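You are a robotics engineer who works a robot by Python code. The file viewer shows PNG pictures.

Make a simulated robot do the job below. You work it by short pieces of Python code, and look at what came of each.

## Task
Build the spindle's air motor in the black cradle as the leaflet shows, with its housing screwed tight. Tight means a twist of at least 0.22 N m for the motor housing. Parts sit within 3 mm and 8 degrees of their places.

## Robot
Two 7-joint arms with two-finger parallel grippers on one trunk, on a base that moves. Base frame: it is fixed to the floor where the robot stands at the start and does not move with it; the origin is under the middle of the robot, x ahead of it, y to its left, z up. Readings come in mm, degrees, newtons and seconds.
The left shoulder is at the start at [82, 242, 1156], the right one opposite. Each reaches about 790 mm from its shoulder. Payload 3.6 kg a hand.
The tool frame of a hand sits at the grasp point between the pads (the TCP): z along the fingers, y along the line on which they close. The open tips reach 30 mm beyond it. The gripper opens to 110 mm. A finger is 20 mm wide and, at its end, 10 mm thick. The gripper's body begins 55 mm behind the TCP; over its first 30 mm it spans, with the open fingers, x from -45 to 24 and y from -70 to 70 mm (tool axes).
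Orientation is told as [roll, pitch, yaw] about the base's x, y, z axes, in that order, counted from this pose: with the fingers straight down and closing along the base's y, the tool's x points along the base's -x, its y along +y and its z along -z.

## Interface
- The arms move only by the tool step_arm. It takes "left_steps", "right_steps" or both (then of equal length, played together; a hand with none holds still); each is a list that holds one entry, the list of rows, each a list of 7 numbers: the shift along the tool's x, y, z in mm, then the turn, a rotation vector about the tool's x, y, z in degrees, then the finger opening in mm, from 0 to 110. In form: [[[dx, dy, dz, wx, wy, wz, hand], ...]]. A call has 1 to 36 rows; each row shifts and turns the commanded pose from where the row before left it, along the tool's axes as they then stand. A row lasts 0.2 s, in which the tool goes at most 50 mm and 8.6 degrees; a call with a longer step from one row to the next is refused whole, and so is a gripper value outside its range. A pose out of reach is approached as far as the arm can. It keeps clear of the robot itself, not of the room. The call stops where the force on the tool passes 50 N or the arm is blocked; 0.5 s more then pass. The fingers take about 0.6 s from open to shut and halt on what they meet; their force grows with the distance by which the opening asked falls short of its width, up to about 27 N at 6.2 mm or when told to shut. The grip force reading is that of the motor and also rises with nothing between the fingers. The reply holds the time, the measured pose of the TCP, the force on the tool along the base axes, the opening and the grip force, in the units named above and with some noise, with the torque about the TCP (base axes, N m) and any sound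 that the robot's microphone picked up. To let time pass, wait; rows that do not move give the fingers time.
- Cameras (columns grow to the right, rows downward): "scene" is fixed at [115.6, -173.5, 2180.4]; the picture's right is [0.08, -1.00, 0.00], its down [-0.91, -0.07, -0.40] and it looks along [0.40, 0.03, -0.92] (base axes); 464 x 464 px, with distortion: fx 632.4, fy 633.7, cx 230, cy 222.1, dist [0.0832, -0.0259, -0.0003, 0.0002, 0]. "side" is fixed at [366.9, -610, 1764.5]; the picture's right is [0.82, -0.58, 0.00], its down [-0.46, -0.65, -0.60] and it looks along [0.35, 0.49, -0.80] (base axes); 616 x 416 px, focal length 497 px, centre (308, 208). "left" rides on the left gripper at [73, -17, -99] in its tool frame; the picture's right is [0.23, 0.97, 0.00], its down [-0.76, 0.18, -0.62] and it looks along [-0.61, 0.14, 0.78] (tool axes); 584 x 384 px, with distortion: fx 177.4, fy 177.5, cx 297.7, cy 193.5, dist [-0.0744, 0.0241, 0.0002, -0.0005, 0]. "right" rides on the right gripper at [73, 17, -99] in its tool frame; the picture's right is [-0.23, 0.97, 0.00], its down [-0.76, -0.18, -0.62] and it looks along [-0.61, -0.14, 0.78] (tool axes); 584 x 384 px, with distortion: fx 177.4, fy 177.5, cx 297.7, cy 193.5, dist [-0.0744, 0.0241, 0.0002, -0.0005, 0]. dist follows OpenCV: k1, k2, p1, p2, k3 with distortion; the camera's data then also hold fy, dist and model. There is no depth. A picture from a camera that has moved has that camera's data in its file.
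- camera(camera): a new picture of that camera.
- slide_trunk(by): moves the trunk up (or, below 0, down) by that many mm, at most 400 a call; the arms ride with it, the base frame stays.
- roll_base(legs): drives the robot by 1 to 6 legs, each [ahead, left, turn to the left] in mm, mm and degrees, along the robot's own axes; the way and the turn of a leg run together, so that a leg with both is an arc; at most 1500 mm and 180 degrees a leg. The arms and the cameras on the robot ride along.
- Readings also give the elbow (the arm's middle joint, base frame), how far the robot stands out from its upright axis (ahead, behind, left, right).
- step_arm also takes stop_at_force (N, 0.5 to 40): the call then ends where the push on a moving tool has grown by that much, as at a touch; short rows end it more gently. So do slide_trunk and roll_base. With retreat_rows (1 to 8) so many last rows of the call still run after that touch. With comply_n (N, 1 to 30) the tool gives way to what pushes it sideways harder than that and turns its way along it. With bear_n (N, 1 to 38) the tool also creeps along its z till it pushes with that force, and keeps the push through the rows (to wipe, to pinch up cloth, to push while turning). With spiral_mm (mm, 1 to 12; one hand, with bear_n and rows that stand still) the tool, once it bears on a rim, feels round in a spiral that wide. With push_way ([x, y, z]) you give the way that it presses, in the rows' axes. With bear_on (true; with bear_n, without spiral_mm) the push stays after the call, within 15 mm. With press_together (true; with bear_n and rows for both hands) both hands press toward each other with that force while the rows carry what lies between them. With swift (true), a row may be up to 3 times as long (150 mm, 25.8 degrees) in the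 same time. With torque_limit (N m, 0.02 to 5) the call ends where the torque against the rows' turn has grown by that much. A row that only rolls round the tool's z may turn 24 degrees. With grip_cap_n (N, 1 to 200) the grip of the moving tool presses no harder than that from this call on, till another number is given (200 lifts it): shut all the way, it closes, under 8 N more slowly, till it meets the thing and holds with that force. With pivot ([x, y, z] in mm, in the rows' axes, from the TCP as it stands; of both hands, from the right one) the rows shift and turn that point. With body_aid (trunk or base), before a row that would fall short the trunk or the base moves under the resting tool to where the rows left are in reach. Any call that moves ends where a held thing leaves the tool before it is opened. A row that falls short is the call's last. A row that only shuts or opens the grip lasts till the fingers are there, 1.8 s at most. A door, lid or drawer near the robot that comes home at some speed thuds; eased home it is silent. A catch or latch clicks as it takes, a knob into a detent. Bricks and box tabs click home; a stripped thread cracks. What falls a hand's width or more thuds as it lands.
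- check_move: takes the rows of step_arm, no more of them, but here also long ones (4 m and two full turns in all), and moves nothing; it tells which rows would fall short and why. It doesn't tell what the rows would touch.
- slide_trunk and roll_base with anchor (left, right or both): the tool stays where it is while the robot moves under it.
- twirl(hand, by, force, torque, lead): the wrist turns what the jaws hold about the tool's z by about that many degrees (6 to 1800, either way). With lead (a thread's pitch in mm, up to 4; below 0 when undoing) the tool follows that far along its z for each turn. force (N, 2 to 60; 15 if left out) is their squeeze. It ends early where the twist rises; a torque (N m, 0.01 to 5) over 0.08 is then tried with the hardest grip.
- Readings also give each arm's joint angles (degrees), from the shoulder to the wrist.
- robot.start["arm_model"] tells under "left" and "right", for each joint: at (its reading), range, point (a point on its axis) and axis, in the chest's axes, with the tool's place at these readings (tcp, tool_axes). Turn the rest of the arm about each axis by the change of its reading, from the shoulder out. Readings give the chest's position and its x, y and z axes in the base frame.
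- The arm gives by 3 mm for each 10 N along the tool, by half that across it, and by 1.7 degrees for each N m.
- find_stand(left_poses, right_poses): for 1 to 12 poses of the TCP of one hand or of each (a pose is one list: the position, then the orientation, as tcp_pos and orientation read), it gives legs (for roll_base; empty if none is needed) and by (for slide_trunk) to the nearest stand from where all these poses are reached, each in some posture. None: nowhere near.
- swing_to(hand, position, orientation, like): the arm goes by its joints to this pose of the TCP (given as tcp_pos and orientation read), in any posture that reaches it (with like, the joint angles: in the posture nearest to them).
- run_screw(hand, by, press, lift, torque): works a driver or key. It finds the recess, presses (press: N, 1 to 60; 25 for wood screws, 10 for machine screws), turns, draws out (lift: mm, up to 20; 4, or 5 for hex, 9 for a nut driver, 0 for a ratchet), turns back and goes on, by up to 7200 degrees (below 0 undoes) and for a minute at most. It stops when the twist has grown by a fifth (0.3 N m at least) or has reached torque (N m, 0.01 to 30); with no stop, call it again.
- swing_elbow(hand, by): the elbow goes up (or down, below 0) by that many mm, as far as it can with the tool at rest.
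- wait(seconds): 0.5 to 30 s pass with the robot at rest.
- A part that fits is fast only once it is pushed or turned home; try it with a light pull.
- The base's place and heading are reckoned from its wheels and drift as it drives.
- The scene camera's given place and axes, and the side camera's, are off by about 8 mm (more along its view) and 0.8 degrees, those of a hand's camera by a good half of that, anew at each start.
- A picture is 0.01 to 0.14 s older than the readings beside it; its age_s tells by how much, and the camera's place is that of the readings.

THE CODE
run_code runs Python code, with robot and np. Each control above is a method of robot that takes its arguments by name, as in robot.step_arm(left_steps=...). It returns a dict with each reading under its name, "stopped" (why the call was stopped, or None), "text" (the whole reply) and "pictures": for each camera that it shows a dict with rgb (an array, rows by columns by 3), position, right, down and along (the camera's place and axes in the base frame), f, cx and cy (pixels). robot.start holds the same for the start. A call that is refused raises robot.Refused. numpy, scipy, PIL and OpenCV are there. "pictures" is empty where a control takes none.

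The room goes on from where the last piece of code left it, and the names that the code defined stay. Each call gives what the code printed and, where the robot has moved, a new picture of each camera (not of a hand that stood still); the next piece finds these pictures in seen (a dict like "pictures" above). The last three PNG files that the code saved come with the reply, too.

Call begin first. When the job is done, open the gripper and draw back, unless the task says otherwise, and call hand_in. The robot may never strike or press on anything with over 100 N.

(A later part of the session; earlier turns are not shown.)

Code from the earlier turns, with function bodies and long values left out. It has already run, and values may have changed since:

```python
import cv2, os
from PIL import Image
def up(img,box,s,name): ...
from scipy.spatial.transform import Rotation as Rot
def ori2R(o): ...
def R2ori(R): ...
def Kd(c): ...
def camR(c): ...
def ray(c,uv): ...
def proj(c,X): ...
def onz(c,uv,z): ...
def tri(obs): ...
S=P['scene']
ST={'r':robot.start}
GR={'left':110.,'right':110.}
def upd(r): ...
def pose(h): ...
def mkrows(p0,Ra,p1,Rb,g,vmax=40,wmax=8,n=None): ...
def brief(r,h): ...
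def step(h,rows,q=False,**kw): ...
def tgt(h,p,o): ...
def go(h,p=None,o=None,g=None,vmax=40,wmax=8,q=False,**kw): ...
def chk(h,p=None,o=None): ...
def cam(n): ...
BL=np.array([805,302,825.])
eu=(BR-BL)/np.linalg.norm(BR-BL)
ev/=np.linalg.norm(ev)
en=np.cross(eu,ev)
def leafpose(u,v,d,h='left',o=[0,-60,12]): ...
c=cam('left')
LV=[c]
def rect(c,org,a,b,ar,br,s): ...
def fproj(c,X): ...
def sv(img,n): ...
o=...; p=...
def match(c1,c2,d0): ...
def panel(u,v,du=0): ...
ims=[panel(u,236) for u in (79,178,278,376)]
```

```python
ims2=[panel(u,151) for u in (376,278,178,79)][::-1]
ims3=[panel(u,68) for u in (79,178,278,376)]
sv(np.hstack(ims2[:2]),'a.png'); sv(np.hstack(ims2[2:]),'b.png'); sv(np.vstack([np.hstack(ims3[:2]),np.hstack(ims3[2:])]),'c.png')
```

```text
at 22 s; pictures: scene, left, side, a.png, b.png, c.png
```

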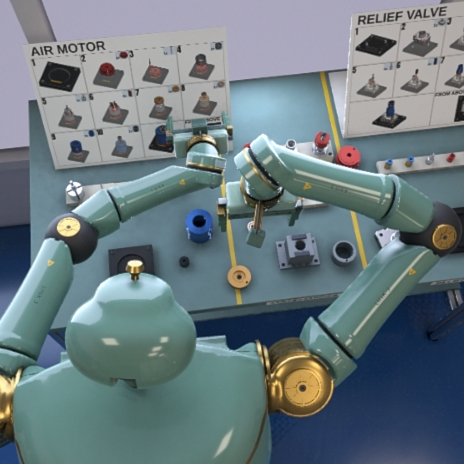

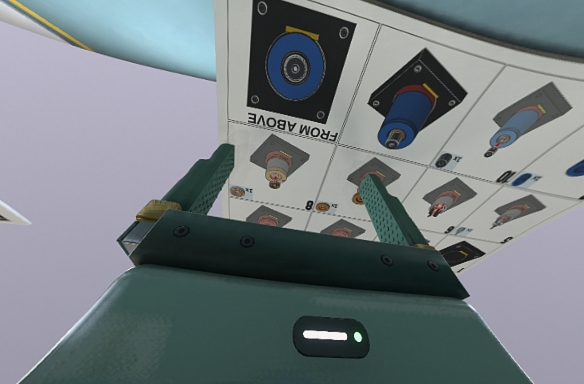

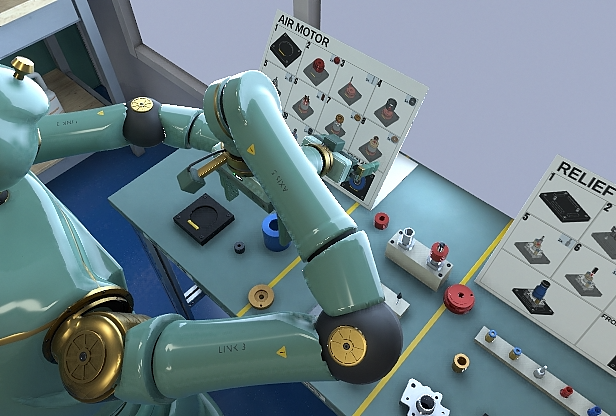

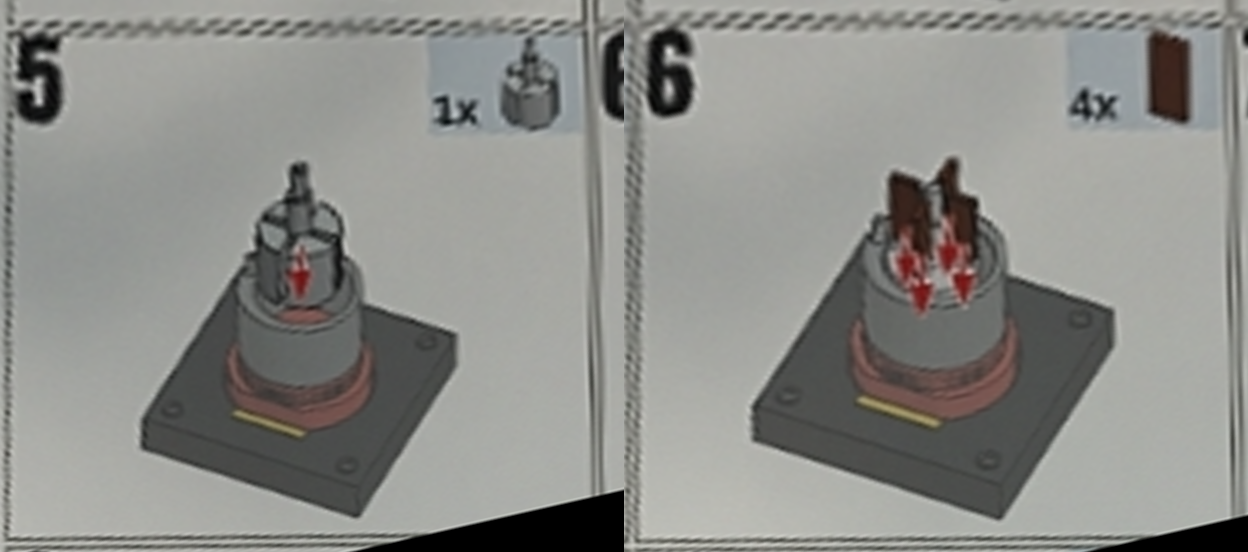

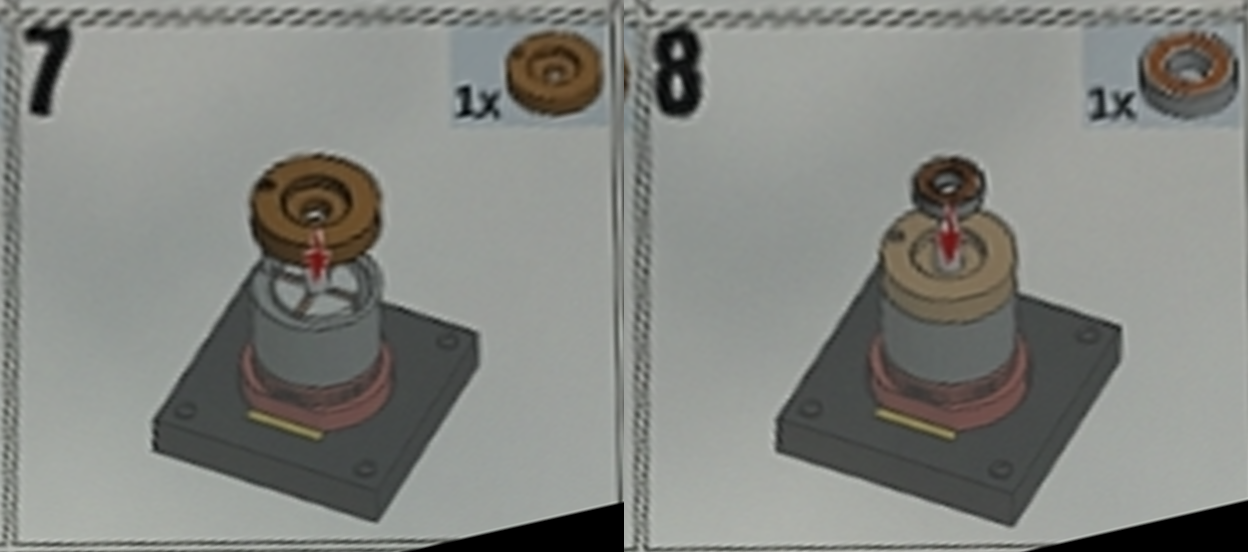

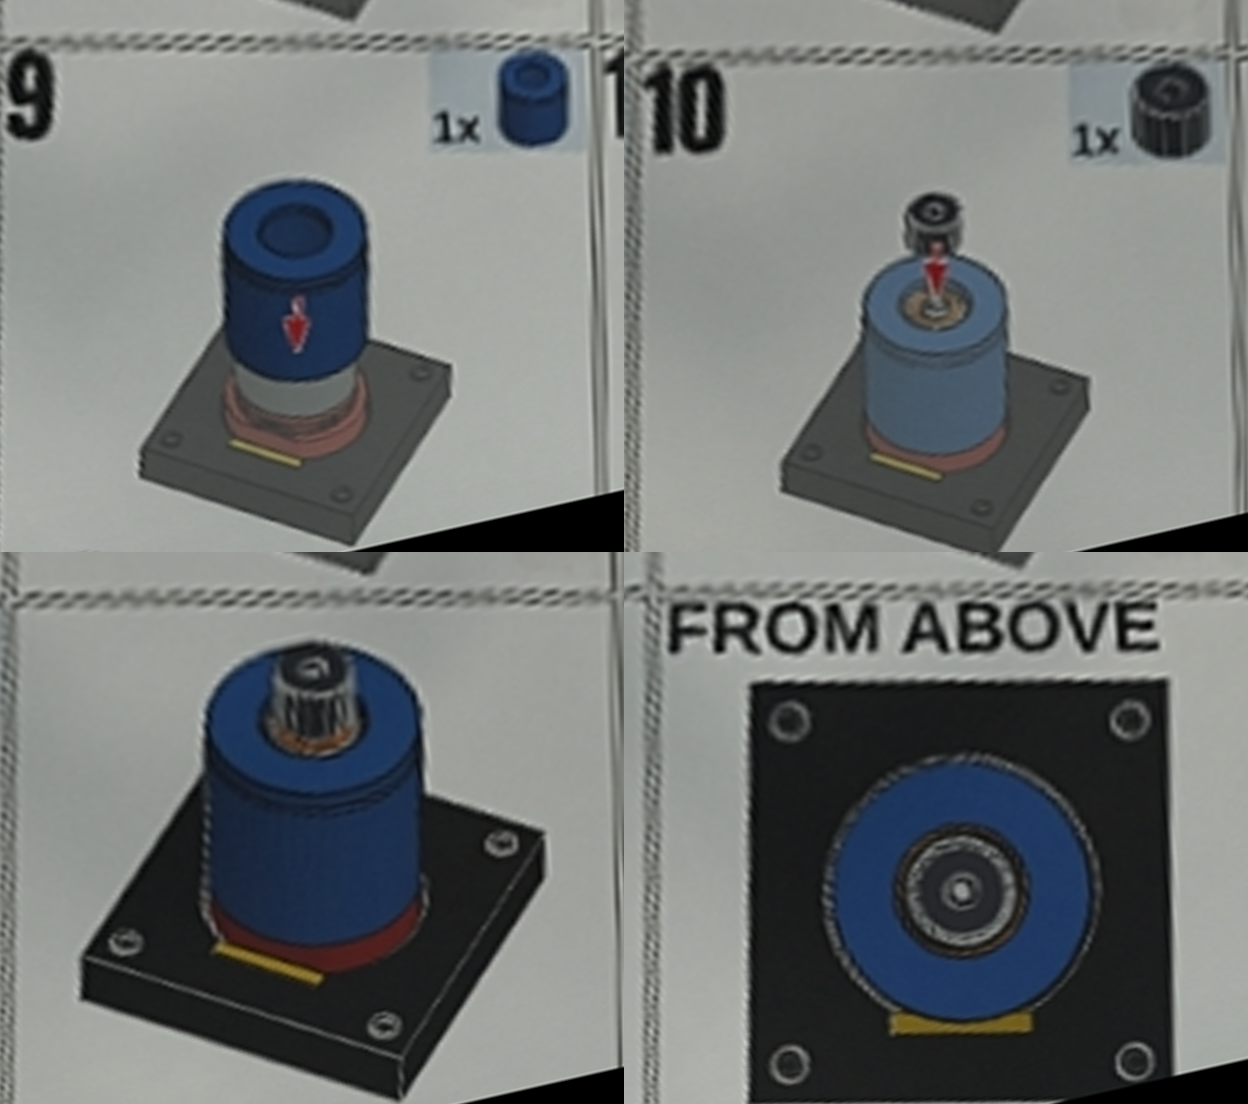

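```python
go('left',[680,60,1080],[0,-30,11])
go('left',[600,90,1000],[0,0,11])
cs=[cam('left') for i in range(8)]
print(np.array([c['position'] for c in cs]).std(0),np.array([c['along'] for c in cs]).std(0)*57.3,[c['age_s'] for c in cs])
print(np.abs(cs[0]['rgb'].astype(float)-cs[1]['rgb']).mean())
rs=[upd(robot.wait(seconds=0.5)) for i in range(6)]
for r in rs: print(r['left_tcp_pos'],r['left_orientation'],r['left_wrist_force'],r['left_joint angles'],r['robot x, y, heading'],r['chest position'])
print(r['text'])
up(cs[0]['rgb'],(100,0,500,220),3,'a.png')
```

```text
left t 24.0 pos [681.2, 60.3, 1081.2] ori [0.0, -30.7, 10.7] F [-1.3, 0.2, -0.3] M [0.04, 0.0, 0.0] w 110.1 gf 0.2  
left t 25.3 pos [600.2, 89.9, 1001.4] ori [-0.2, 0.4, 11.2] F [0.1, 0.2, -0.1] M [-0.02, 0.03, -0.03] w 110.1 gf 0.0  
[0. 0. 0.] [0. 0. 0.] [0.092, 0.092, 0.092, 0.092, 0.092, 0.092, 0.092, 0.092]
1.283812547564688
[600.2, 89.6, 1001.4] [-0.1, 0.4, 11.2] [0.0, 0.4, -0.7] [102.8, 24.6, -86.7, 105.2, 132.1, -114.7, 119.0] [170.4, -59.9, 11.1] [232.2, -50.0, 1159.4]
[600.2, 89.5, 1001.5] [-0.1, 0.3, 11.2] [0.0, -1.0, -0.5] [102.8, 24.6, -86.7, 105.2, 132.1, -114.7, 119.0] [170.4, -59.9, 11.1] [232.2, -50.0, 1159.4]
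[600.2, 89.5, 1001.4] [-0.1, 0.3, 11.2] [0.2, -0.4, -0.3] [102.8, 24.6, -86.7, 105.2, 132.0, -114.7, 119.0] [170.4, -59.9, 11.1] [232.2, -50.0, 1159.4]
[600.2, 89.6, 1001.4] [-0.1, 0.3, 11.2] [-0.5, 0.6, 0.1] [102.8, 24.6, -86.7, 105.2, 132.0, -114.7, 119.0] [170.4, -59.9, 11.1] [232.2, -50.0, 1159.4]
[600.2, 89.6, 1001.4] [-0.1, 0.3, 11.2] [0.2, 0.3, 1.0] [102.8, 24.6, -86.7, 105.2, 132.1, -114.7, 119.0] [170.4, -59.9, 11.1] [232.2, -50.0, 1159.4]
[600.2, 89.6, 1001.4] [-0.1, 0.3, 11.2] [-0.2, 0.2, 0.1] [102.8, 24.6, -86.7, 105.2, 132.1, -114.7, 119.0] [170.4, -59.9, 11.1] [232.2, -50.0, 1159.4]
time_s: 28.3
left_tcp_pos: [600.2, 89.6, 1001.4]
left_orientation: [-0.1, 0.3, 11.2]
left_wrist_force: [-0.2, 0.2, 0.1]
left_mean force: [-0.1, 0.53, -0.05]
left_moment: [0.0, 0.02, 0.04]
left_gripper_width: 110.1
left_grip_force: 0.1
left_joint angles: [102.8, 24.6, -86.7, 105.2, 132.1, -114.7, 119.0]
left_elbow: [475.5, 349.3, 1172.5]
right_tcp_pos: [557.3, -200.7, 1175.6]
right_orientation: [0.1, 0.2, 10.7]
right_wrist_force: [-0.8, 1.1, 0.0]
right_mean force: [0.31, 0.27, -0.04]
right_moment: [-0.01, 0.02, 0.01]
right_gripper_width: 109.9
right_grip_force: 0.1
right_joint angles: [128.8, 51.6, -79.3, 121.4, -107.7, 137.1, -154.7]
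right_elbow: [524.0, -471.3, 1263.8]
trunk travel left (down, up): [-273.0, 490.0]
robot x, y, heading: [170.4, -59.9, 11.1]
stands out: [511.0, 322.0, 402.0, 535.0]
chest position: [232.2, -50.0, 1159.4]
chest axes: [[0.9666, 0.1879, -0.1743], [-0.1908, 0.9816, 0.0001], [0.1711, 0.0332, 0.9847]]
at 28 s; pictures: scene, left, side, a.png
```

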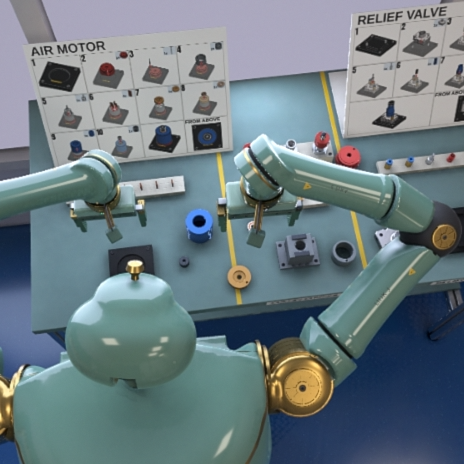

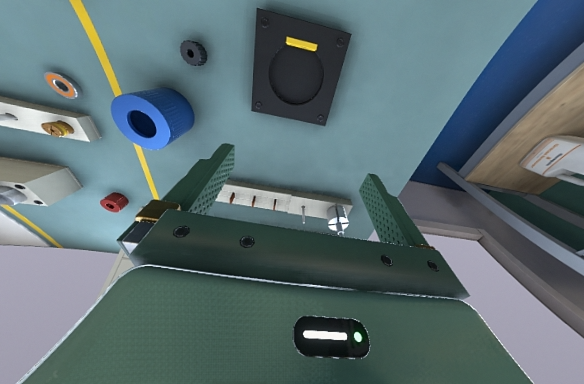

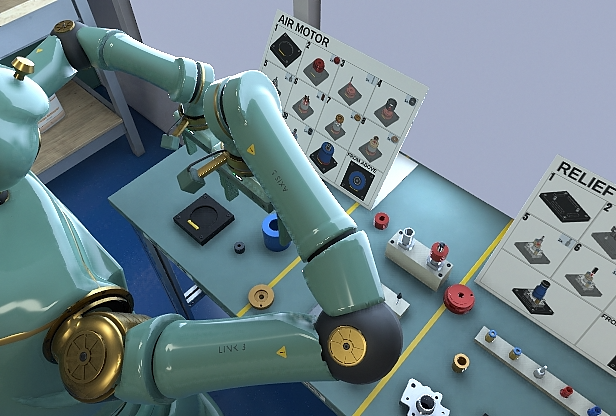

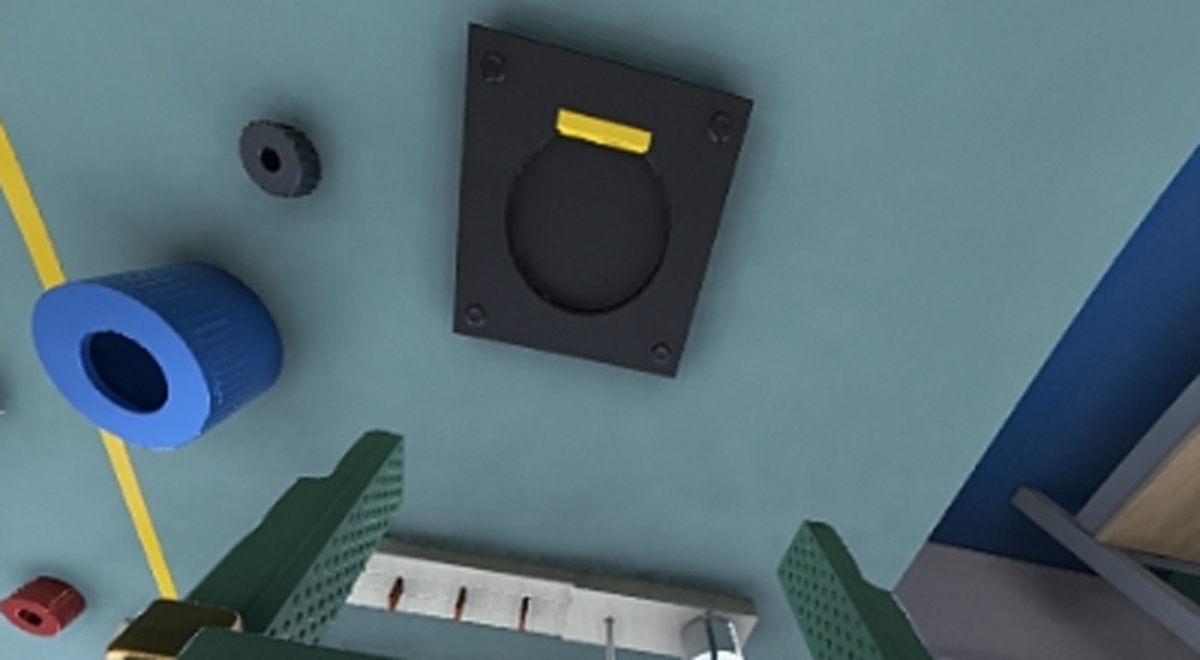

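```python
VIEWS=[]
def snap(h,tag='',n=3,settle=True):
    if settle: upd(robot.wait(seconds=0.5))
    cs=[cam(h) for i in range(n)]
    c=dict(cs[0]); c['rgb']=np.mean([x['rgb'] for x in cs],0).round().astype(np.uint8)
    p,R=pose(h); c['tp']=p;c['tR']=R;c['hand']=h;c['tag']=tag;c['w']=ST['r'][h+'_gripper_width']
    c['npos']=np.array(c['position'],float);c['nR']=camR(c)
    VIEWS.append(c); return c
def reach(h,p,o):
    p0,Ra,p1,Rb=tgt(h,p,o)
    t=robot.check_move(**{h+'_steps':[mkrows(p0,Ra,p1,Rb,GR[h])]})['text']
    return t.startswith('every row is in reach'),t
def viewpose(T,o,tl):
    R=ori2R(o); return np.array(T,float)-R@np.array(tl,float)
CR=np.array([560,68,865.])
plan=[([0,0,11],[35,0,90]),([0,0,41],[35,0,90]),([0,0,71],[35,0,90]),([0,0,101],[35,0,90]),([0,-20,56],[25,0,100]),([0,-20,11],[30,0,90]),([20,0,11],[30,0,110]),([-20,0,11],[30,0,110]),([0,15,11],[30,0,100]),([0,0,-19],[35,0,90]),([0,0,-49],[35,0,90]),([0,0,-79],[35,0,90]),([0,-20,-34],[25,0,100]),([0,0,11],[20,70,150]),([0,0,11],[20,-60,150])]
for o,tl in plan:
    p=viewpose(CR,o,tl); ok,t=reach('left',p,o)
    if not ok: print(o,t); continue
    r=go('left',p,o,q=True)
    if r['stopped']: print(r['stopped']);break
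    snap('left','cr'); print(o,p,ST['r']['left_joint angles'])
def sheet(vs,name,cols=3,s=1,h=240):
    ims=[cv2.resize(v['rgb'][:h],None,fx=s,fy=s) for v in vs]
    while len(ims)%cols: ims.append(ims[0]*0)
    sv(np.vstack([np.hstack(ims[i:i+cols]) for i in range(0,len(ims),cols)]),name)
sheet(VIEWS,'a.png')
```

```text
[0, 0, 11] [594.36  74.68 955.  ] [96.2, 22.7, -87.7, 105.9, 123.9, -112.0, 119.9]
[0, 0, 41] [586.41  90.96 955.  ] [100.6, 25.9, -92.5, 109.4, 123.3, -106.5, 147.4]
[0, 0, 71] [571.39 101.09 955.  ] [110.4, 27.3, -103.9, 113.6, 123.0, -93.4, 172.4]
[0, 0, 101] [553.32 102.36 955.  ] [144.1, 7.6, -141.9, 117.8, 138.1, -46.3, 173.1]
[0, -20, 56] [554.01  59.12 967.52] [147.1, -7.0, -132.9, 117.1, 128.0, -59.3, 158.4]
[0, -20, 11] [557.46  67.51 959.83] [141.7, 5.6, -131.3, 127.1, 99.9, -54.5, 129.5]
[20, 0, 11] [596.63  36.79 968.37] [130.5, -5.8, -126.2, 92.8, 146.9, -88.4, 104.6]
[-20, 0, 11] [582.27 110.66 968.37] [119.4, 37.1, -114.9, 116.3, 122.1, -62.1, 87.8]
[0, 15, 11] [613.85  78.47 953.83] [118.3, 13.8, -118.5, 89.0, 149.9, -87.8, 87.9]
[0, 0, -19] [593.09  56.61 955.  ] [119.0, 15.3, -113.3, 105.2, 127.1, -81.5, 76.7]
[0, 0, -49] [582.96  41.59 955.  ] [114.8, 15.5, -107.7, 106.7, 125.6, -86.9, 52.6]
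[0, 0, -79] [566.68  33.64 955.  ] [110.8, 16.1, -103.1, 109.7, 124.0, -92.0, 29.0]
[0, -20, -34] [551.12  73.99 967.52] [113.6, 32.7, -105.7, 130.7, 97.8, -76.1, 78.2]
[0, 0, 11] [ 592.99    3.1  1015.  ] [125.4, 7.7, -108.9, 98.5, 139.0, -86.1, 107.6]
[0, 0, 11] [ 568.18  130.71 1015.  ] [128.4, 30.8, -113.0, 115.5, 134.8, -87.5, 102.4]
at 57 s; pictures: scene, left, side, a.png
```

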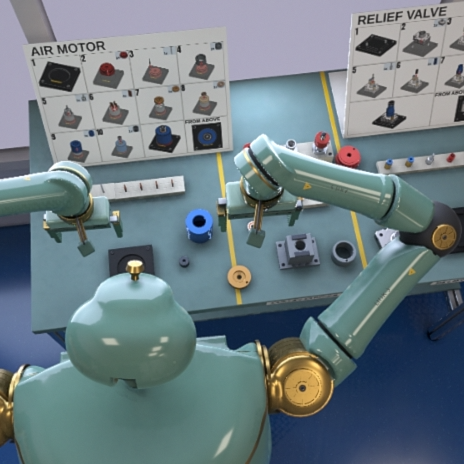

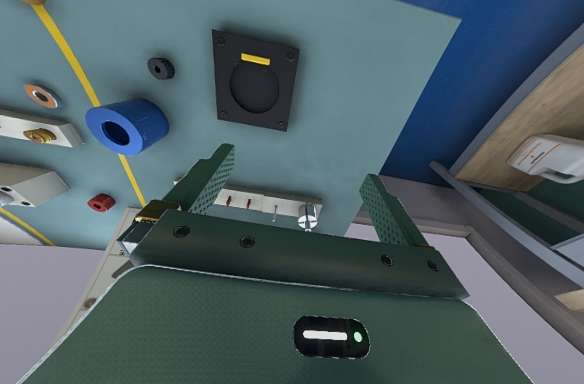

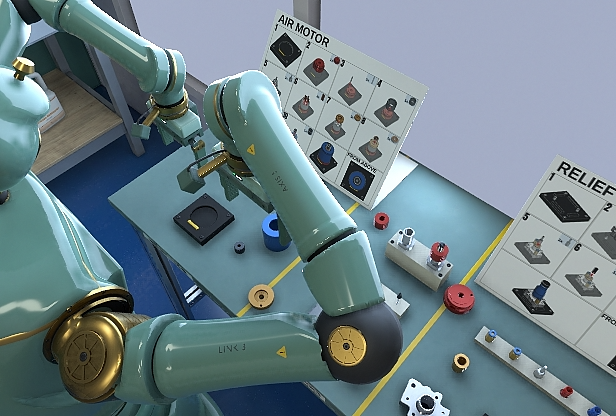

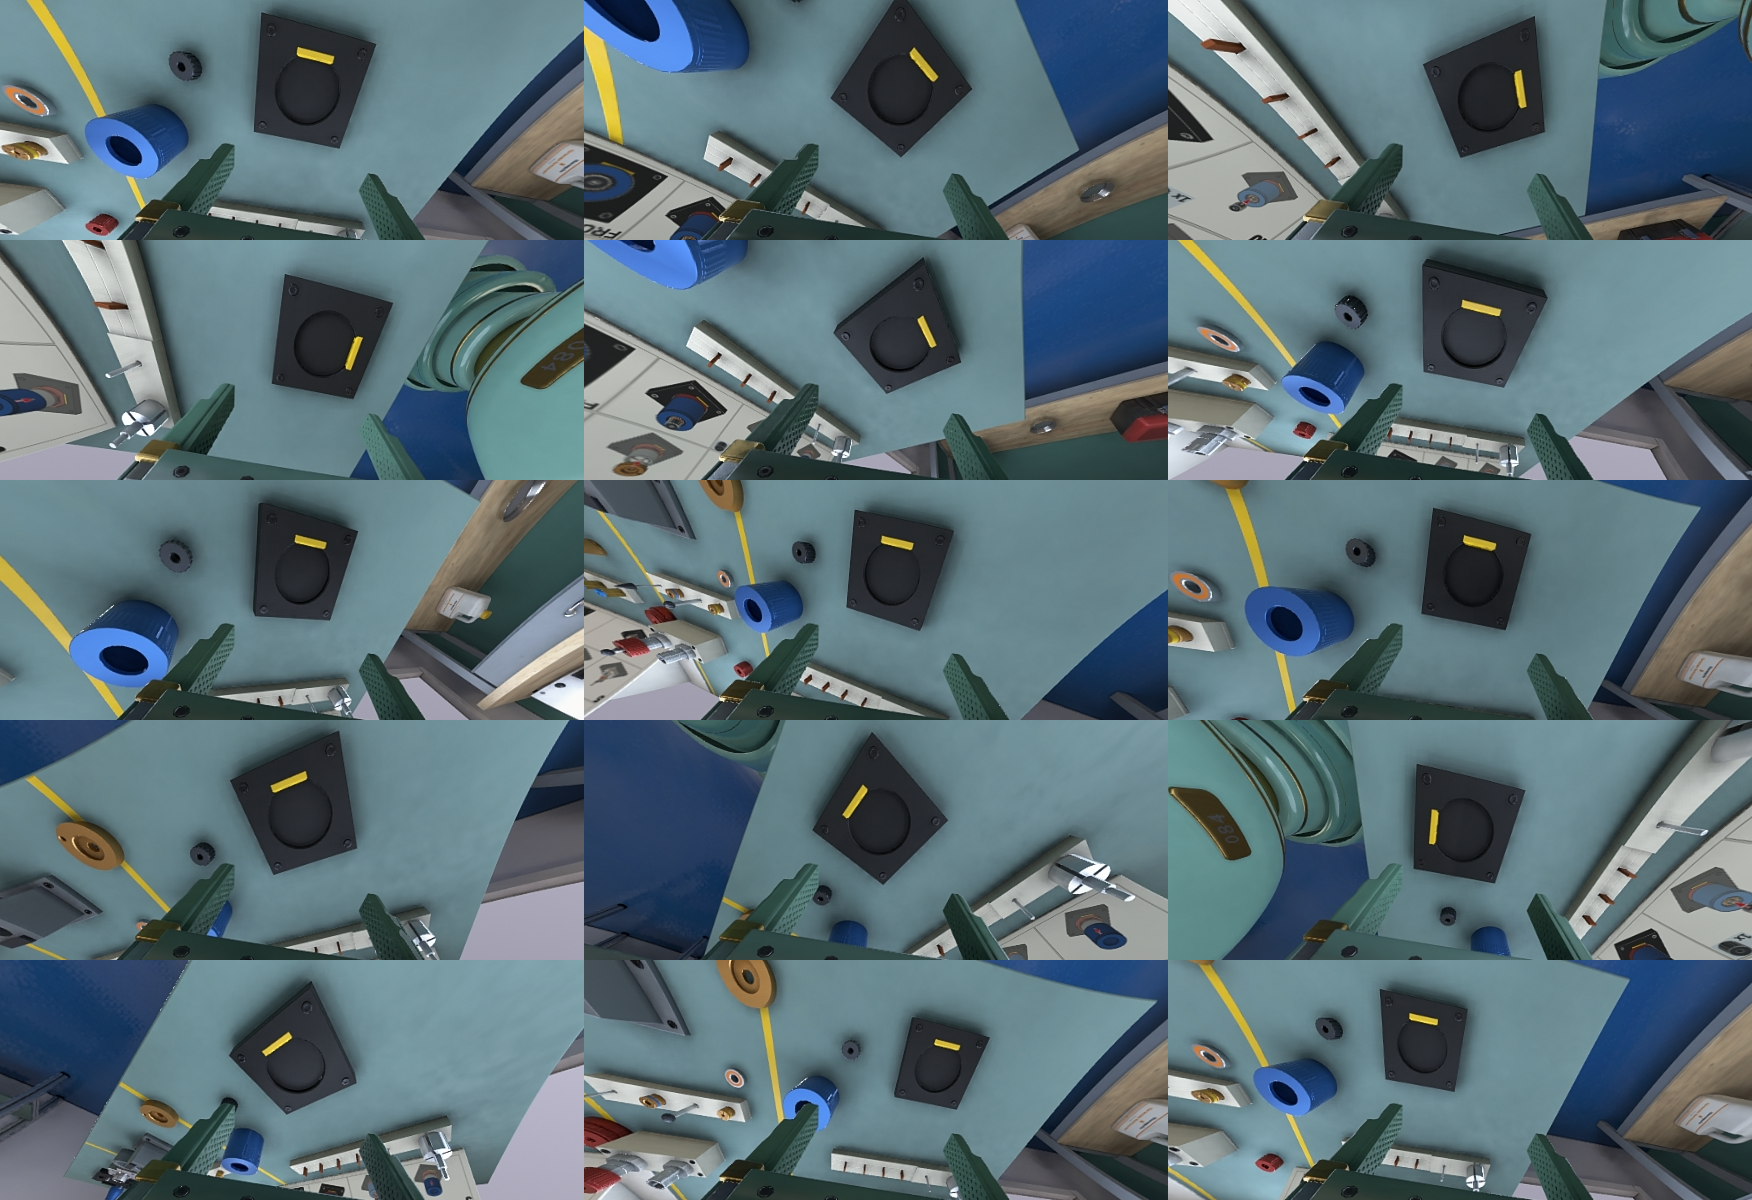

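```python
from scipy.optimize import least_squares
from scipy.ndimage import map_coordinates, gaussian_filter1d
HE={'left':np.zeros(6),'right':np.zeros(6)}
def cal(c,he=None):
    if 'hand' not in c: return c
    he=HE[c['hand']] if he is None else he
    U,_,Vt=np.linalg.svd(c['nR']); nR=U@Vt
    R=nR@Rot.from_rotvec(np.radians(he[3:6])).as_matrix(); d=dict(c)
    d['position']=c['npos']+nR@he[:3]; d['right'],d['down'],d['along']=R.T
    return d
def rz(a): return Rot.from_euler('z',a,degrees=True).as_matrix()
def lin(c):
    if 'lin' not in c: c['lin']=c['rgb'].astype(np.float32)
    return c['lin']
def edge(c,uv,n,k,pol=None,wt=None):
    # strongest gradient along n within +-k px ; returns offset,strength
    s=np.arange(-k-2,k+2.01,0.25); Q=uv[:,None,:]+s[None,:,None]*n[:,None,:]
    im=lin(c); pr=np.stack([map_coordinates(im[...,j],[Q[...,1],Q[...,0]],order=1,mode='nearest') for j in range(3)],-1)
    g=gaussian_filter1d(pr,2.5,axis=1,order=1)*4
    if wt is not None: m=g@np.array(wt,float)
    elif pol: m=pol*g.mean(-1)
    else: m=np.linalg.norm(g,axis=-1)/1.73
    m[:,:7]=-1e3; m[:,-7:]=-1e3
    i=m.argmax(1); ar=np.arange(len(i)); a,b,d=m[ar,i-1],m[ar,i],m[ar,i+1]
    ok=(a>-1e2)&(d>-1e2)&(uv[:,0]>3)&(uv[:,0]<im.shape[1]-4)&(uv[:,1]>3)&(uv[:,1]<im.shape[0]-4)
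    off=s[i]+0.25*np.where(ok,0.5*(a-d)/np.minimum(a-2*b+d,-1e-6),0)
    return off,np.where(ok,b,0)
def measure(c,X,Tn,Nn,k,pol=None,wt=None,thr=4):
    uv=fproj(c,X); t=fproj(c,X+Tn*0.05)-uv; t/=np.linalg.norm(t,axis=1,keepdims=True)+1e-12
    n=np.c_[t[:,1],-t[:,0]]; sg=np.sign(((fproj(c,X+Nn*0.05)-uv)*n).sum(1)); n*=sg[:,None]
    off,st=edge(c,uv,n,k,pol,wt)
    return uv+off[:,None]*n,n,st>thr
def boxpts(th,cpos,m=14):
    x,y,z,a,lx,ly,h=th; R=rz(a); X=[];T=[];N=[]
    for ax,sg in ((0,1),(0,-1),(1,1),(1,-1)):
        n=R[:,ax]*sg; t=R[:,1-ax]; d=(lx,ly)[ax]/2; l=(lx,ly)[1-ax]/2
        c0=np.array([x,y,z])+n*d
        zz=-h if (cpos-c0)@n>0 else 0
        for s in np.linspace(-.85,.85,m): X.append(c0+t*l*s+[0,0,zz]);T.append(t);N.append(n)
    return np.array(X),np.array(T),np.array(N)
v0,v3=VIEWS[0],VIEWS[3]
C4=[tri([(v0,a),(v3,b)]) for a,b in zip([(262,13),(375,43),(340,148),(255,131)],[(392,63),(353,158),(272,143),(285,35)])]
print(C4)
v5=VIEWS[5];v13=VIEWS[13];v14=VIEWS[14]
print(tri([(v13,(912-584,1016-960)),(v14,(1381-1168,989-960))]),tri([(v13,(957-584,1108-960)),(v14,(1454-1168,1091-960))]))
```

```text
[(array([511.9 ,   5.47, 874.23]), [2.24853200899008, 2.2485320089900904]), (array([491.04,  93.58, 874.91]), [1.917025868795975, 1.9170258687959312]), (array([579.88, 115.18, 874.8 ]), [2.859636690015705, 2.8596366900156895]), (array([600.11,  26.4 , 875.27]), [2.4009695758067755, 2.4009695758067746])]
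(array([511.89,   4.93, 860.33]), [0.2782029264078247, 0.2782029264078423]) (array([581.92, 119.46, 870.33]), [0.30824080253044883, 0.3082408025304097])
at 57 s; pictures: none, as the robot has not moved
```

```python
thC=np.array([545.7,60.2,872,13.3,91,91,14.])
def fitcradle(vs,thC,hands,ks=(8,5,3,2,2),fix=False):
    for k in ks:
        M=[]
        for v in vs:
            c=cal(v); X,T,N=boxpts(thC,c['position']); q,n,ok=measure(c,X,T,N,k,pol=1); M.append((v,c['position'],q,n,ok))
        def res(x,split=False):
            out=[]
            for v,cp,q,n,ok in M:
                he=x[7+6*hands.index(v['hand']):][:6] if v['hand'] in hands else None
                X,_,_=boxpts(x[:7],cp); out.append(((fproj(cal(v,he),X)-q)*n).sum(1)[ok])
            return out if split else np.concatenate(out)
        x0=np.concatenate([thC]+[HE[h] for h in hands])
        s=least_squares(res,x0,loss='soft_l1',f_scale=0.3); thC=s.x[:7]
        for i,h in enumerate(hands): HE[h]=s.x[7+6*i:13+6*i]
        print(k,thC,[HE[h] for h in hands],np.sqrt(np.mean(s.fun**2)))
    print([round(float(np.sqrt(np.mean(r**2))),2) for r in res(s.x,True)])
    return thC
thC=fitcradle(VIEWS,thC,['left'])
```

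```text
8 [547.41  58.88 867.11  13.36  96.24  95.87  12.33] [array([-2.84,  0.21,  0.3 ,  0.52,  0.03, -0.45])] 1.0907008147985777
5 [547.42  58.83 867.07  13.36  96.27  95.88  12.34] [array([-2.89,  0.05,  0.2 ,  0.48,  0.05, -0.46])] 0.8053190188560193
3 [547.44  58.85 867.25  13.31  96.24  95.87  12.64] [array([-2.86,  0.11,  0.04,  0.46,  0.03, -0.44])] 0.724861807991361
2 [547.47  58.92 867.79  13.28  95.99  95.75  13.43] [array([-2.76,  0.78,  0.04,  0.59,  0.01, -0.42])] 0.553263949641736
2 [547.47  58.92 867.8   13.3   96.01  95.76  13.46] [array([-2.76,  0.74, -0.03,  0.57,  0.02, -0.44])] 0.5520418804424841
[0.29, 0.58, 0.87, 0.42, 0.82, 0.49, 0.81, 0.71, 0.67, 0.42, 0.2, 0.59, 0.3, 0.19, 0.26]
at 57 s; pictures: none, as the robot has not moved
```

```python
def overlay(c,curves,box=None,s=5,pad=12,pts=None,gam=1):
    uvs=[fproj(c,X) for X in curves]
    if box is None:
        A=np.vstack(uvs); box=(int(A[:,0].min()-pad),int(A[:,1].min()-pad),int(A[:,0].max()+pad),int(A[:,1].max()+pad))
    x0,y0,x1,y1=box
    M=np.array([[s,0,-x0*s],[0,s,-y0*s]],float)
    im=cv2.warpAffine(c['rgb'],M,(int((x1-x0)*s),int((y1-y0)*s)),flags=cv2.INTER_CUBIC)
    if gam!=1: im=(255*(im/255.)**gam).astype(np.uint8)
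    cols=[(255,255,0),(0,255,0),(255,0,255),(0,255,255),(255,128,0),(255,255,255)]
    for i,uv in enumerate(uvs):
        for u in (uv-[x0,y0])*s:
            if abs(u).max()<5000: cv2.circle(im,(int(round(u[0])),int(round(u[1]))),1,cols[i%6],-1)
    return im
def tile(ims,name,cols=3):
    H=max(i.shape[0] for i in ims);W=max(i.shape[1] for i in ims)
    ims=[np.pad(i,((0,H-i.shape[0]),(0,W-i.shape[1]),(0,0))) for i in ims]
    while len(ims)%cols: ims.append(ims[0]*0)
    sv(np.vstack([np.hstack(ims[i:i+cols]) for i in range(0,len(ims),cols)]),name)
for i,v in enumerate(VIEWS):
    c=cal(v); X,T,N=boxpts(thC,c['position']); q,n,ok=measure(c,X,T,N,3,pol=1)
    e=((q-fproj(c,X))*n).sum(1).reshape(4,-1)
    print(i,np.median(e,1),e.std(1),(X[::14,2]<thC[2]-1).astype(int))
tile([overlay(cal(VIEWS[i]),[boxpts(thC,cal(VIEWS[i])['position'])[0]],s=3.5,gam=.6) for i in (0,2,4,5,6,8)],'a.png')
```

```text
0 [-0.24  0.44  0.09  0.12] [0.09 0.18 0.14 0.14] [0 0 0 0]
1 [-0.56  0.84 -0.33  0.36] [0.09 0.16 0.09 0.1 ] [0 0 0 0]
2 [ 0.28 -0.36  0.75 -1.49] [0.07 0.17 0.11 0.09] [0 0 0 0]
3 [ 0.29 -0.62 -0.41  0.15] [0.09 0.09 0.08 0.12] [0 0 0 0]
4 [ 1.15  3.25  0.73 -0.33] [0.16 0.83 0.09 0.08] [0 1 0 1]
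5 [ 0.08  0.35 -0.4   0.79] [0.11 0.11 0.09 0.11] [0 1 0 0]
6 [ 0.37  0.32  1.27 -0.79] [0.08 1.07 0.13 0.19] [0 0 0 1]
7 [-0.23  0.21  1.02 -0.95] [0.1  0.97 0.11 0.12] [0 0 1 0]
8 [ 0.68 -1.12 -0.13  0.29] [0.1  0.17 0.11 0.12] [0 0 0 0]
9 [-0.61 -0.    0.13 -0.52] [0.09 0.16 0.07 0.07] [0 0 0 0]
10 [-0.08 -0.15 -0.23  0.04] [0.07 1.6  0.08 0.06] [0 0 0 0]
11 [-0.68 -0.28 -0.88 -0.08] [0.07 0.14 0.16 0.11] [0 0 0 0]
12 [ 0.16 -0.5   0.23  0.22] [0.07 0.1  0.08 0.09] [0 1 1 0]
13 [-0.06  0.31  0.04  0.25] [0.11 1.21 0.07 0.11] [0 0 0 1]
14 [-0.11  1.49 -0.05  0.37] [0.08 1.38 0.09 0.1 ] [0 0 1 0]
at 57 s; pictures: a.png
```

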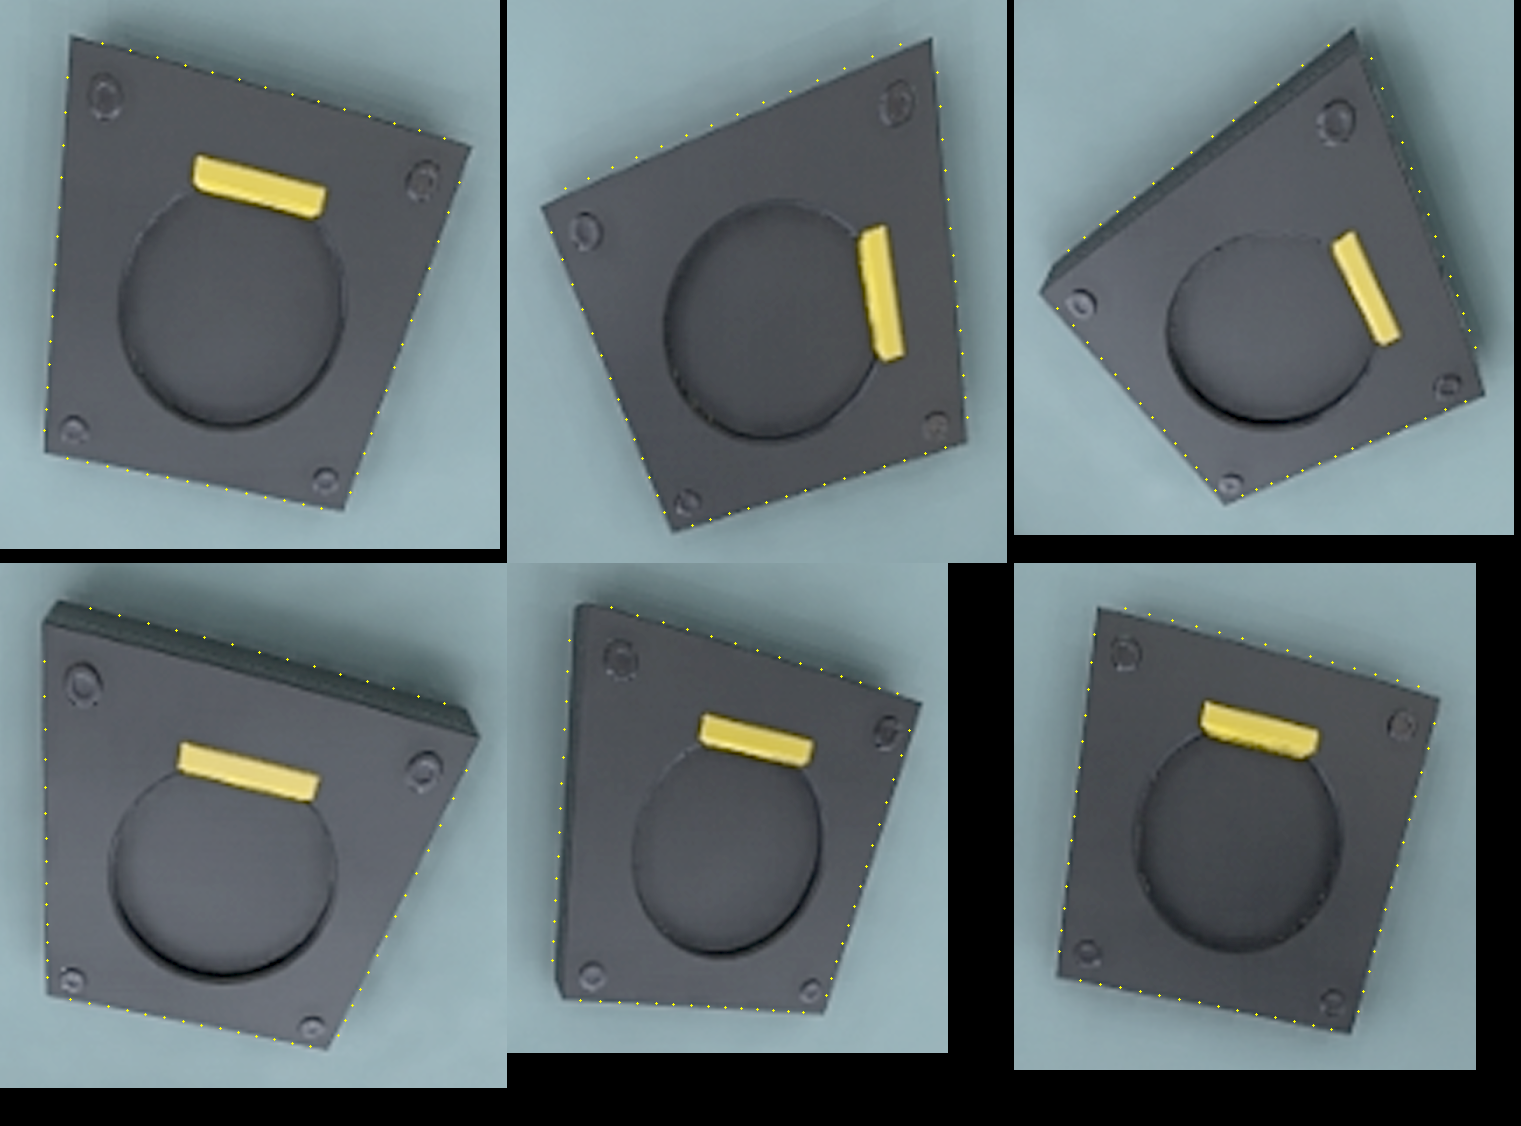

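```python
go('left',[540,260,1120],[0,0,11])
r=upd(robot.roll_base(legs=[[5,-80,0]])); print(r['robot x, y, heading'],r['stopped'])
print(onz(S,(349,156),880),onz(S,(131,267),867),onz(S,(344,251),880),onz(S,(239,274),862))
for p,o in [([880,-415,900],[0,0,11]),([880,-415,900],[0,0,-60]),([880,-415,900],[0,0,60]),([590,65,960],[0,0,11]),([590,65,960],[0,0,90])]:
    print(p,o,reach('right',p,o))
```

```text
left t 58.1 pos [539.9, 259.2, 1120.0] ori [0.0, -0.1, 11.2] F [0.8, 0.0, -0.4] M [-0.02, 0.02, 0.02] w 110.1 gf 0.2  
[194.2, -141.2, 11.1] None
[ 868.71 -392.04  880.  ] [560.23  80.03 867.  ] [ 630.06 -382.76  880.  ] [ 564.64 -157.12  862.  ]
[880, -415, 900] [0, 0, 11] (False, 'right hand would fall short: row 8, 9, 10, 11 (row 8: joint 7 at its end (1 is at the shoulder); short by 31.0 mm and 0.0 degrees; another posture of the arm reaches the last pose; with body_aid the robot looks for a place from which the rows are in reach)')
[880, -415, 900] [0, 0, -60] (True, 'every row is in reach')
[880, -415, 900] [0, 0, 60] (False, 'right hand would fall short: row 4, 5, 6, 7, 8, 9, 10, 11 (row 4: joint 7 at its end (1 is at the shoulder); short by 39.0 mm and 5.0 degrees; another posture of the arm reaches the last pose; with body_aid the robot looks for a place from which the rows are in reach)')
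[590, 65, 960] [0, 0, 11] (True, 'every row is in reach')
[590, 65, 960] [0, 0, 90] (False, 'right hand would fall short: row 8, 9, 10, 11 (row 8: joint 7 at its end (1 is at the shoulder); short by 13.0 mm and 3.0 degrees; another posture of the arm reaches the last pose; with body_aid the robot looks for a place from which the rows are in reach)')
at 59 s; pictures: scene, right, left, side
```

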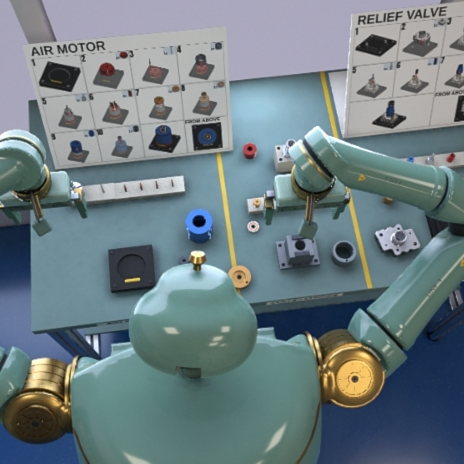

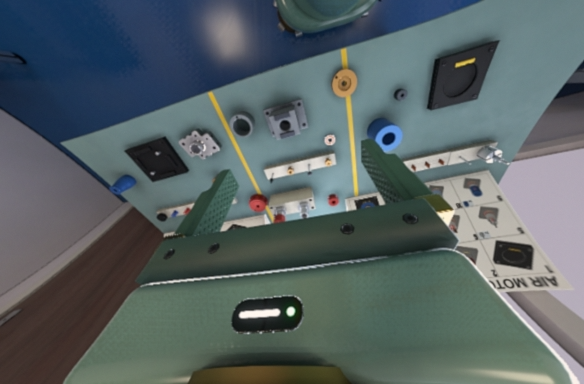

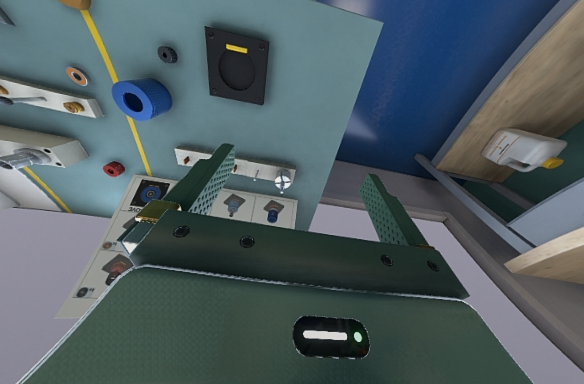

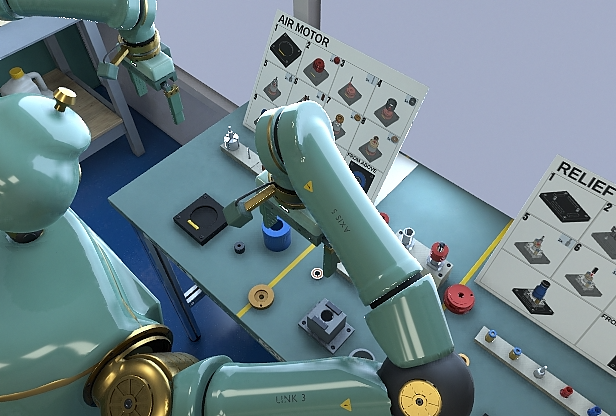

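```python
try:
    r=upd(robot.swing_to(hand='right',position=[600,-280,1170],orientation=[0,0,11],like=[128.7,51.6,-79.3,121.5,72.2,-137,25.4])); print(r['text'])
except robot.Refused as e: print(e)
for p,o in [([870,-415,900],[0,0,11]),([870,-415,900],[0,0,-60]),([870,-415,900],[0,0,60]),([590,65,960],[0,0,11]),([590,65,960],[0,0,90]),([590,65,960],[0,0,-70])]:
    print(p,o,reach('right',p,o))
```

```text
time_s: 64.2
left_tcp_pos: [559.9, 182.7, 1120.8]
left_orientation: [0.2, -0.1, 11.6]
left_wrist_force: [-0.6, -0.5, 0.0]
left_moment: [0.0, 0.0, 0.0]
left_gripper_width: 110.1
left_grip_force: 0.1
left_joint angles: [144.3, 51.8, -115.0, 114.3, 153.6, -109.7, 92.2]
left_elbow: [339.2, 371.2, 1295.8]
right_tcp_pos: [599.7, -279.8, 1171.1]
right_orientation: [0.0, -0.2, 10.9]
right_wrist_force: [0.5, 0.4, 0.5]
right_moment: [-0.01, -0.01, 0.02]
right_gripper_width: 109.9
right_grip_force: 0.0
right_joint angles: [-6.2, 140.6, 41.2, 118.7, -69.4, 94.6, -158.2]
right_elbow: [442.2, -523.5, 1390.4]
trunk travel left (down, up): [-272.0, 491.0]
robot x, y, heading: [194.2, -140.8, 11.1]
stands out: [479.0, 322.0, 543.0, 501.0]
chest position: [251.7, -128.8, 1158.1]
chest axes: [[0.9659, 0.1921, -0.1737], [-0.195, 0.9808, 0.0001], [0.1704, 0.0338, 0.9848]]
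[870, -415, 900] [0, 0, 11] (False, 'right hand would fall short: row 8, 9, 10, 11 (row 8: joint 7 at its end (1 is at the shoulder); short by 32.0 mm and 0.0 degrees; another posture of the arm reaches the last pose; with body_aid the robot looks for a place from which the rows are in reach)')
[870, -415, 900] [0, 0, -60] (True, 'every row is in reach')
[870, -415, 900] [0, 0, 60] (False, 'right hand would fall short: row 3, 4, 5, 6, 7, 8, 9, 10, 11 (row 3: joint 7 at its end (1 is at the shoulder); short by 8.0 mm and 1.0 degrees; another posture of the arm reaches the last pose; with body_aid the robot looks for a place from which the rows are in reach)')
[590, 65, 960] [0, 0, 11] (False, 'right hand would fall short: row 4, 5, 6, 7, 8, 9, 10, 11 (row 4: joint 2 at its end (1 is at the shoulder); short by 13.0 mm and 1.0 degrees; another posture of the arm reaches the last pose; with body_aid the robot looks for a place from which the rows are in reach)')
[590, 65, 960] [0, 0, 90] (False, 'right hand would fall short: row 4, 5, 6, 7, 8, 9, 10, 11 (row 4: joint 2 at its end (1 is at the shoulder); short by 13.0 mm and 3.0 degrees; another posture of the arm reaches the last pose; with body_aid the robot looks for a place from which the rows are in reach)')
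[590, 65, 960] [0, 0, -70] (False, 'right hand would fall short: row 4, 5, 6, 7, 8, 9, 10, 11 (row 4: joint 2 at its end (1 is at the shoulder); short by 13.0 mm and 2.0 degrees; another posture of the arm reaches the last pose; with body_aid the robot looks for a place from which the rows are in reach)')
at 64 s; pictures: scene, right, side
```

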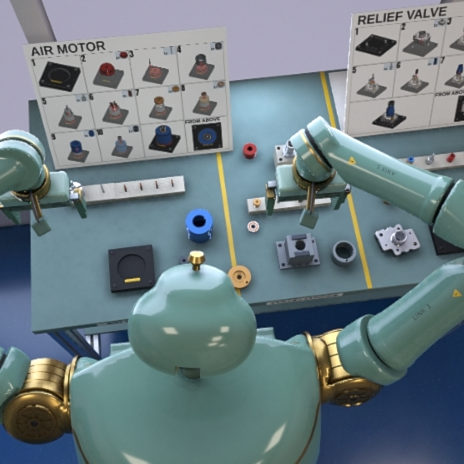

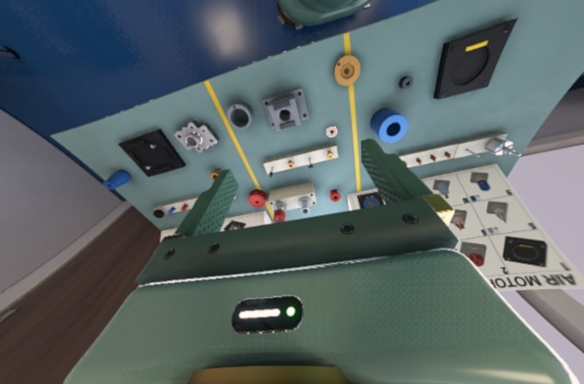

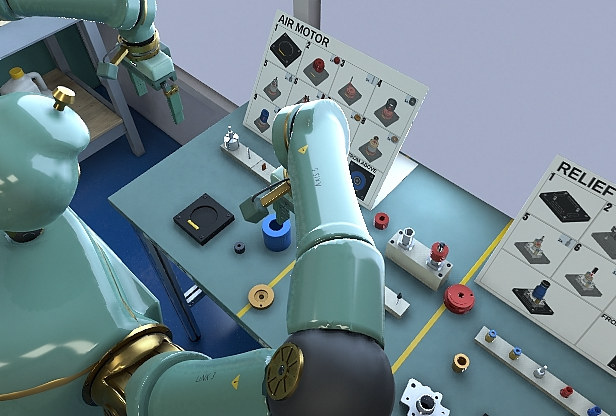

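```python
AM=robot.start['arm_model']
def fk(h,q,elb=False):
    m=AM[h]; R=np.eye(3); t=np.zeros(3); pts=[]
    for i in range(7):
        a=np.array(m['axis'][i]);a/=np.linalg.norm(a);p=np.array(m['point'][i])
        pts.append(R@p+t)
        Ri=Rot.from_rotvec(a*np.radians(q[i]-m['at'][i])).as_matrix()
        t=t+R@(p-Ri@p); R=R@Ri
    C=np.array(ST['r']['chest axes']).T; cp=np.array(ST['r']['chest position'])
    P_=C@(R@np.array(m['tcp'])+t)+cp; RR=C@R@np.array(m['tool_axes']).T
    return (P_,RR,[C@x+cp for x in pts]) if elb else (P_,RR)
print(fk('right',ST['r']['right_joint angles']),pose('right'))
def ik(h,p,o,q0,w=0.02):
    R=ori2R(o); rg=np.array(AM[h]['range']); q0=np.clip(q0,rg[:,0]+1,rg[:,1]-1)
    def f(q):
        P_,RR=fk(h,q); return np.r_[P_-p,Rot.from_matrix(RR@R.T).as_rotvec()*300,(q-q0)*w]
    s=least_squares(f,q0,bounds=(rg[:,0],rg[:,1])); return s.x,np.linalg.norm(s.fun[:6])
for p in ([600,-280,1170],[640,-250,1020],[590,65,960],[870,-415,900]):
  for q0 in ([128.7,51.6,-79.3,121.5,72.2,-137,25.4],[128.7,51.6,-79.3,121.5,-107.8,137,-154]):
    q,e=ik('right',np.array(p),[0,0,11],np.array(q0)); print(p,q,round(e,1),fk('right',q,True)[2][3])
```

```text
(array([ 598.77, -281.6 , 1169.54]), array([[-0.98, -0.19,  0.  ],
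       [-0.19,  0.98,  0.  ],
       [-0.  ,  0.  , -1.  ]])) (array([ 599.7, -279.8, 1171.1]), array([[-0.98, -0.19,  0.  ],
       [-0.19,  0.98,  0.  ],
       [-0.  ,  0.  , -1.  ]]))
[600, -280, 1170] [ 158.55   47.99 -119.19  118.96  164.   -107.76   95.27] 5.2 [ 487.85 -547.25 1341.82]
[600, -280, 1170] [ 128.45   51.48  -82.13  118.24 -110.18  136.21 -158.21] 0.0 [ 546.83 -547.1  1261.78]
[640, -250, 1020] [ 119.97   48.55 -102.7   121.26  134.72 -103.1   103.19] 0.0 [ 571.68 -530.82 1226.73]
[640, -250, 1020] [ 106.6    49.29  -86.89  121.25 -120.89  116.27 -146.18] 0.0 [ 579.57 -531.79 1182.44]
[590, 65, 960] [ 102.05   -9.57  -93.35   76.83  126.   -105.13  119.67] 0.0 [ 598.68 -224.02 1164.13]
[590, 65, 960] [  98.44   -9.48  -89.15   76.83 -127.53  110.53 -129.26] 0.0 [ 598.9  -224.38 1147.19]
[870, -415, 900] [  84.86   42.15  -72.27   55.28  111.68 -109.06   46.74] 0.0 [ 593.29 -499.76 1098.21]
[870, -415, 900] [ 117.55   42.15 -136.63   73.81  -90.06   68.8  -172.  ] 47.1 [ 590.64 -506.17 1208.54]
at 64 s; pictures: none, as the robot has not moved
```

```python
r=upd(robot.swing_to(hand='right',position=[600,-280,1170],orientation=[0,0,-10],like=[128.45,51.48,-82.13,118.24,-110.18,136.21,-137])); print(r['right_joint angles'])
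go('left',[430,400,1130],[0,0,11])
```

```text
[130.3, 51.7, -83.3, 118.2, -109.0, 135.9, -137.4]
left t 70.1 pos [466.3, 339.1, 1128.2] ori [0.1, -0.1, 11.1] F [0.1, 0.0, -0.2] M [0.0, 0.02, 0.0] w 110.1 gf 0.1
at 70 s; pictures: scene, right, left, side
```

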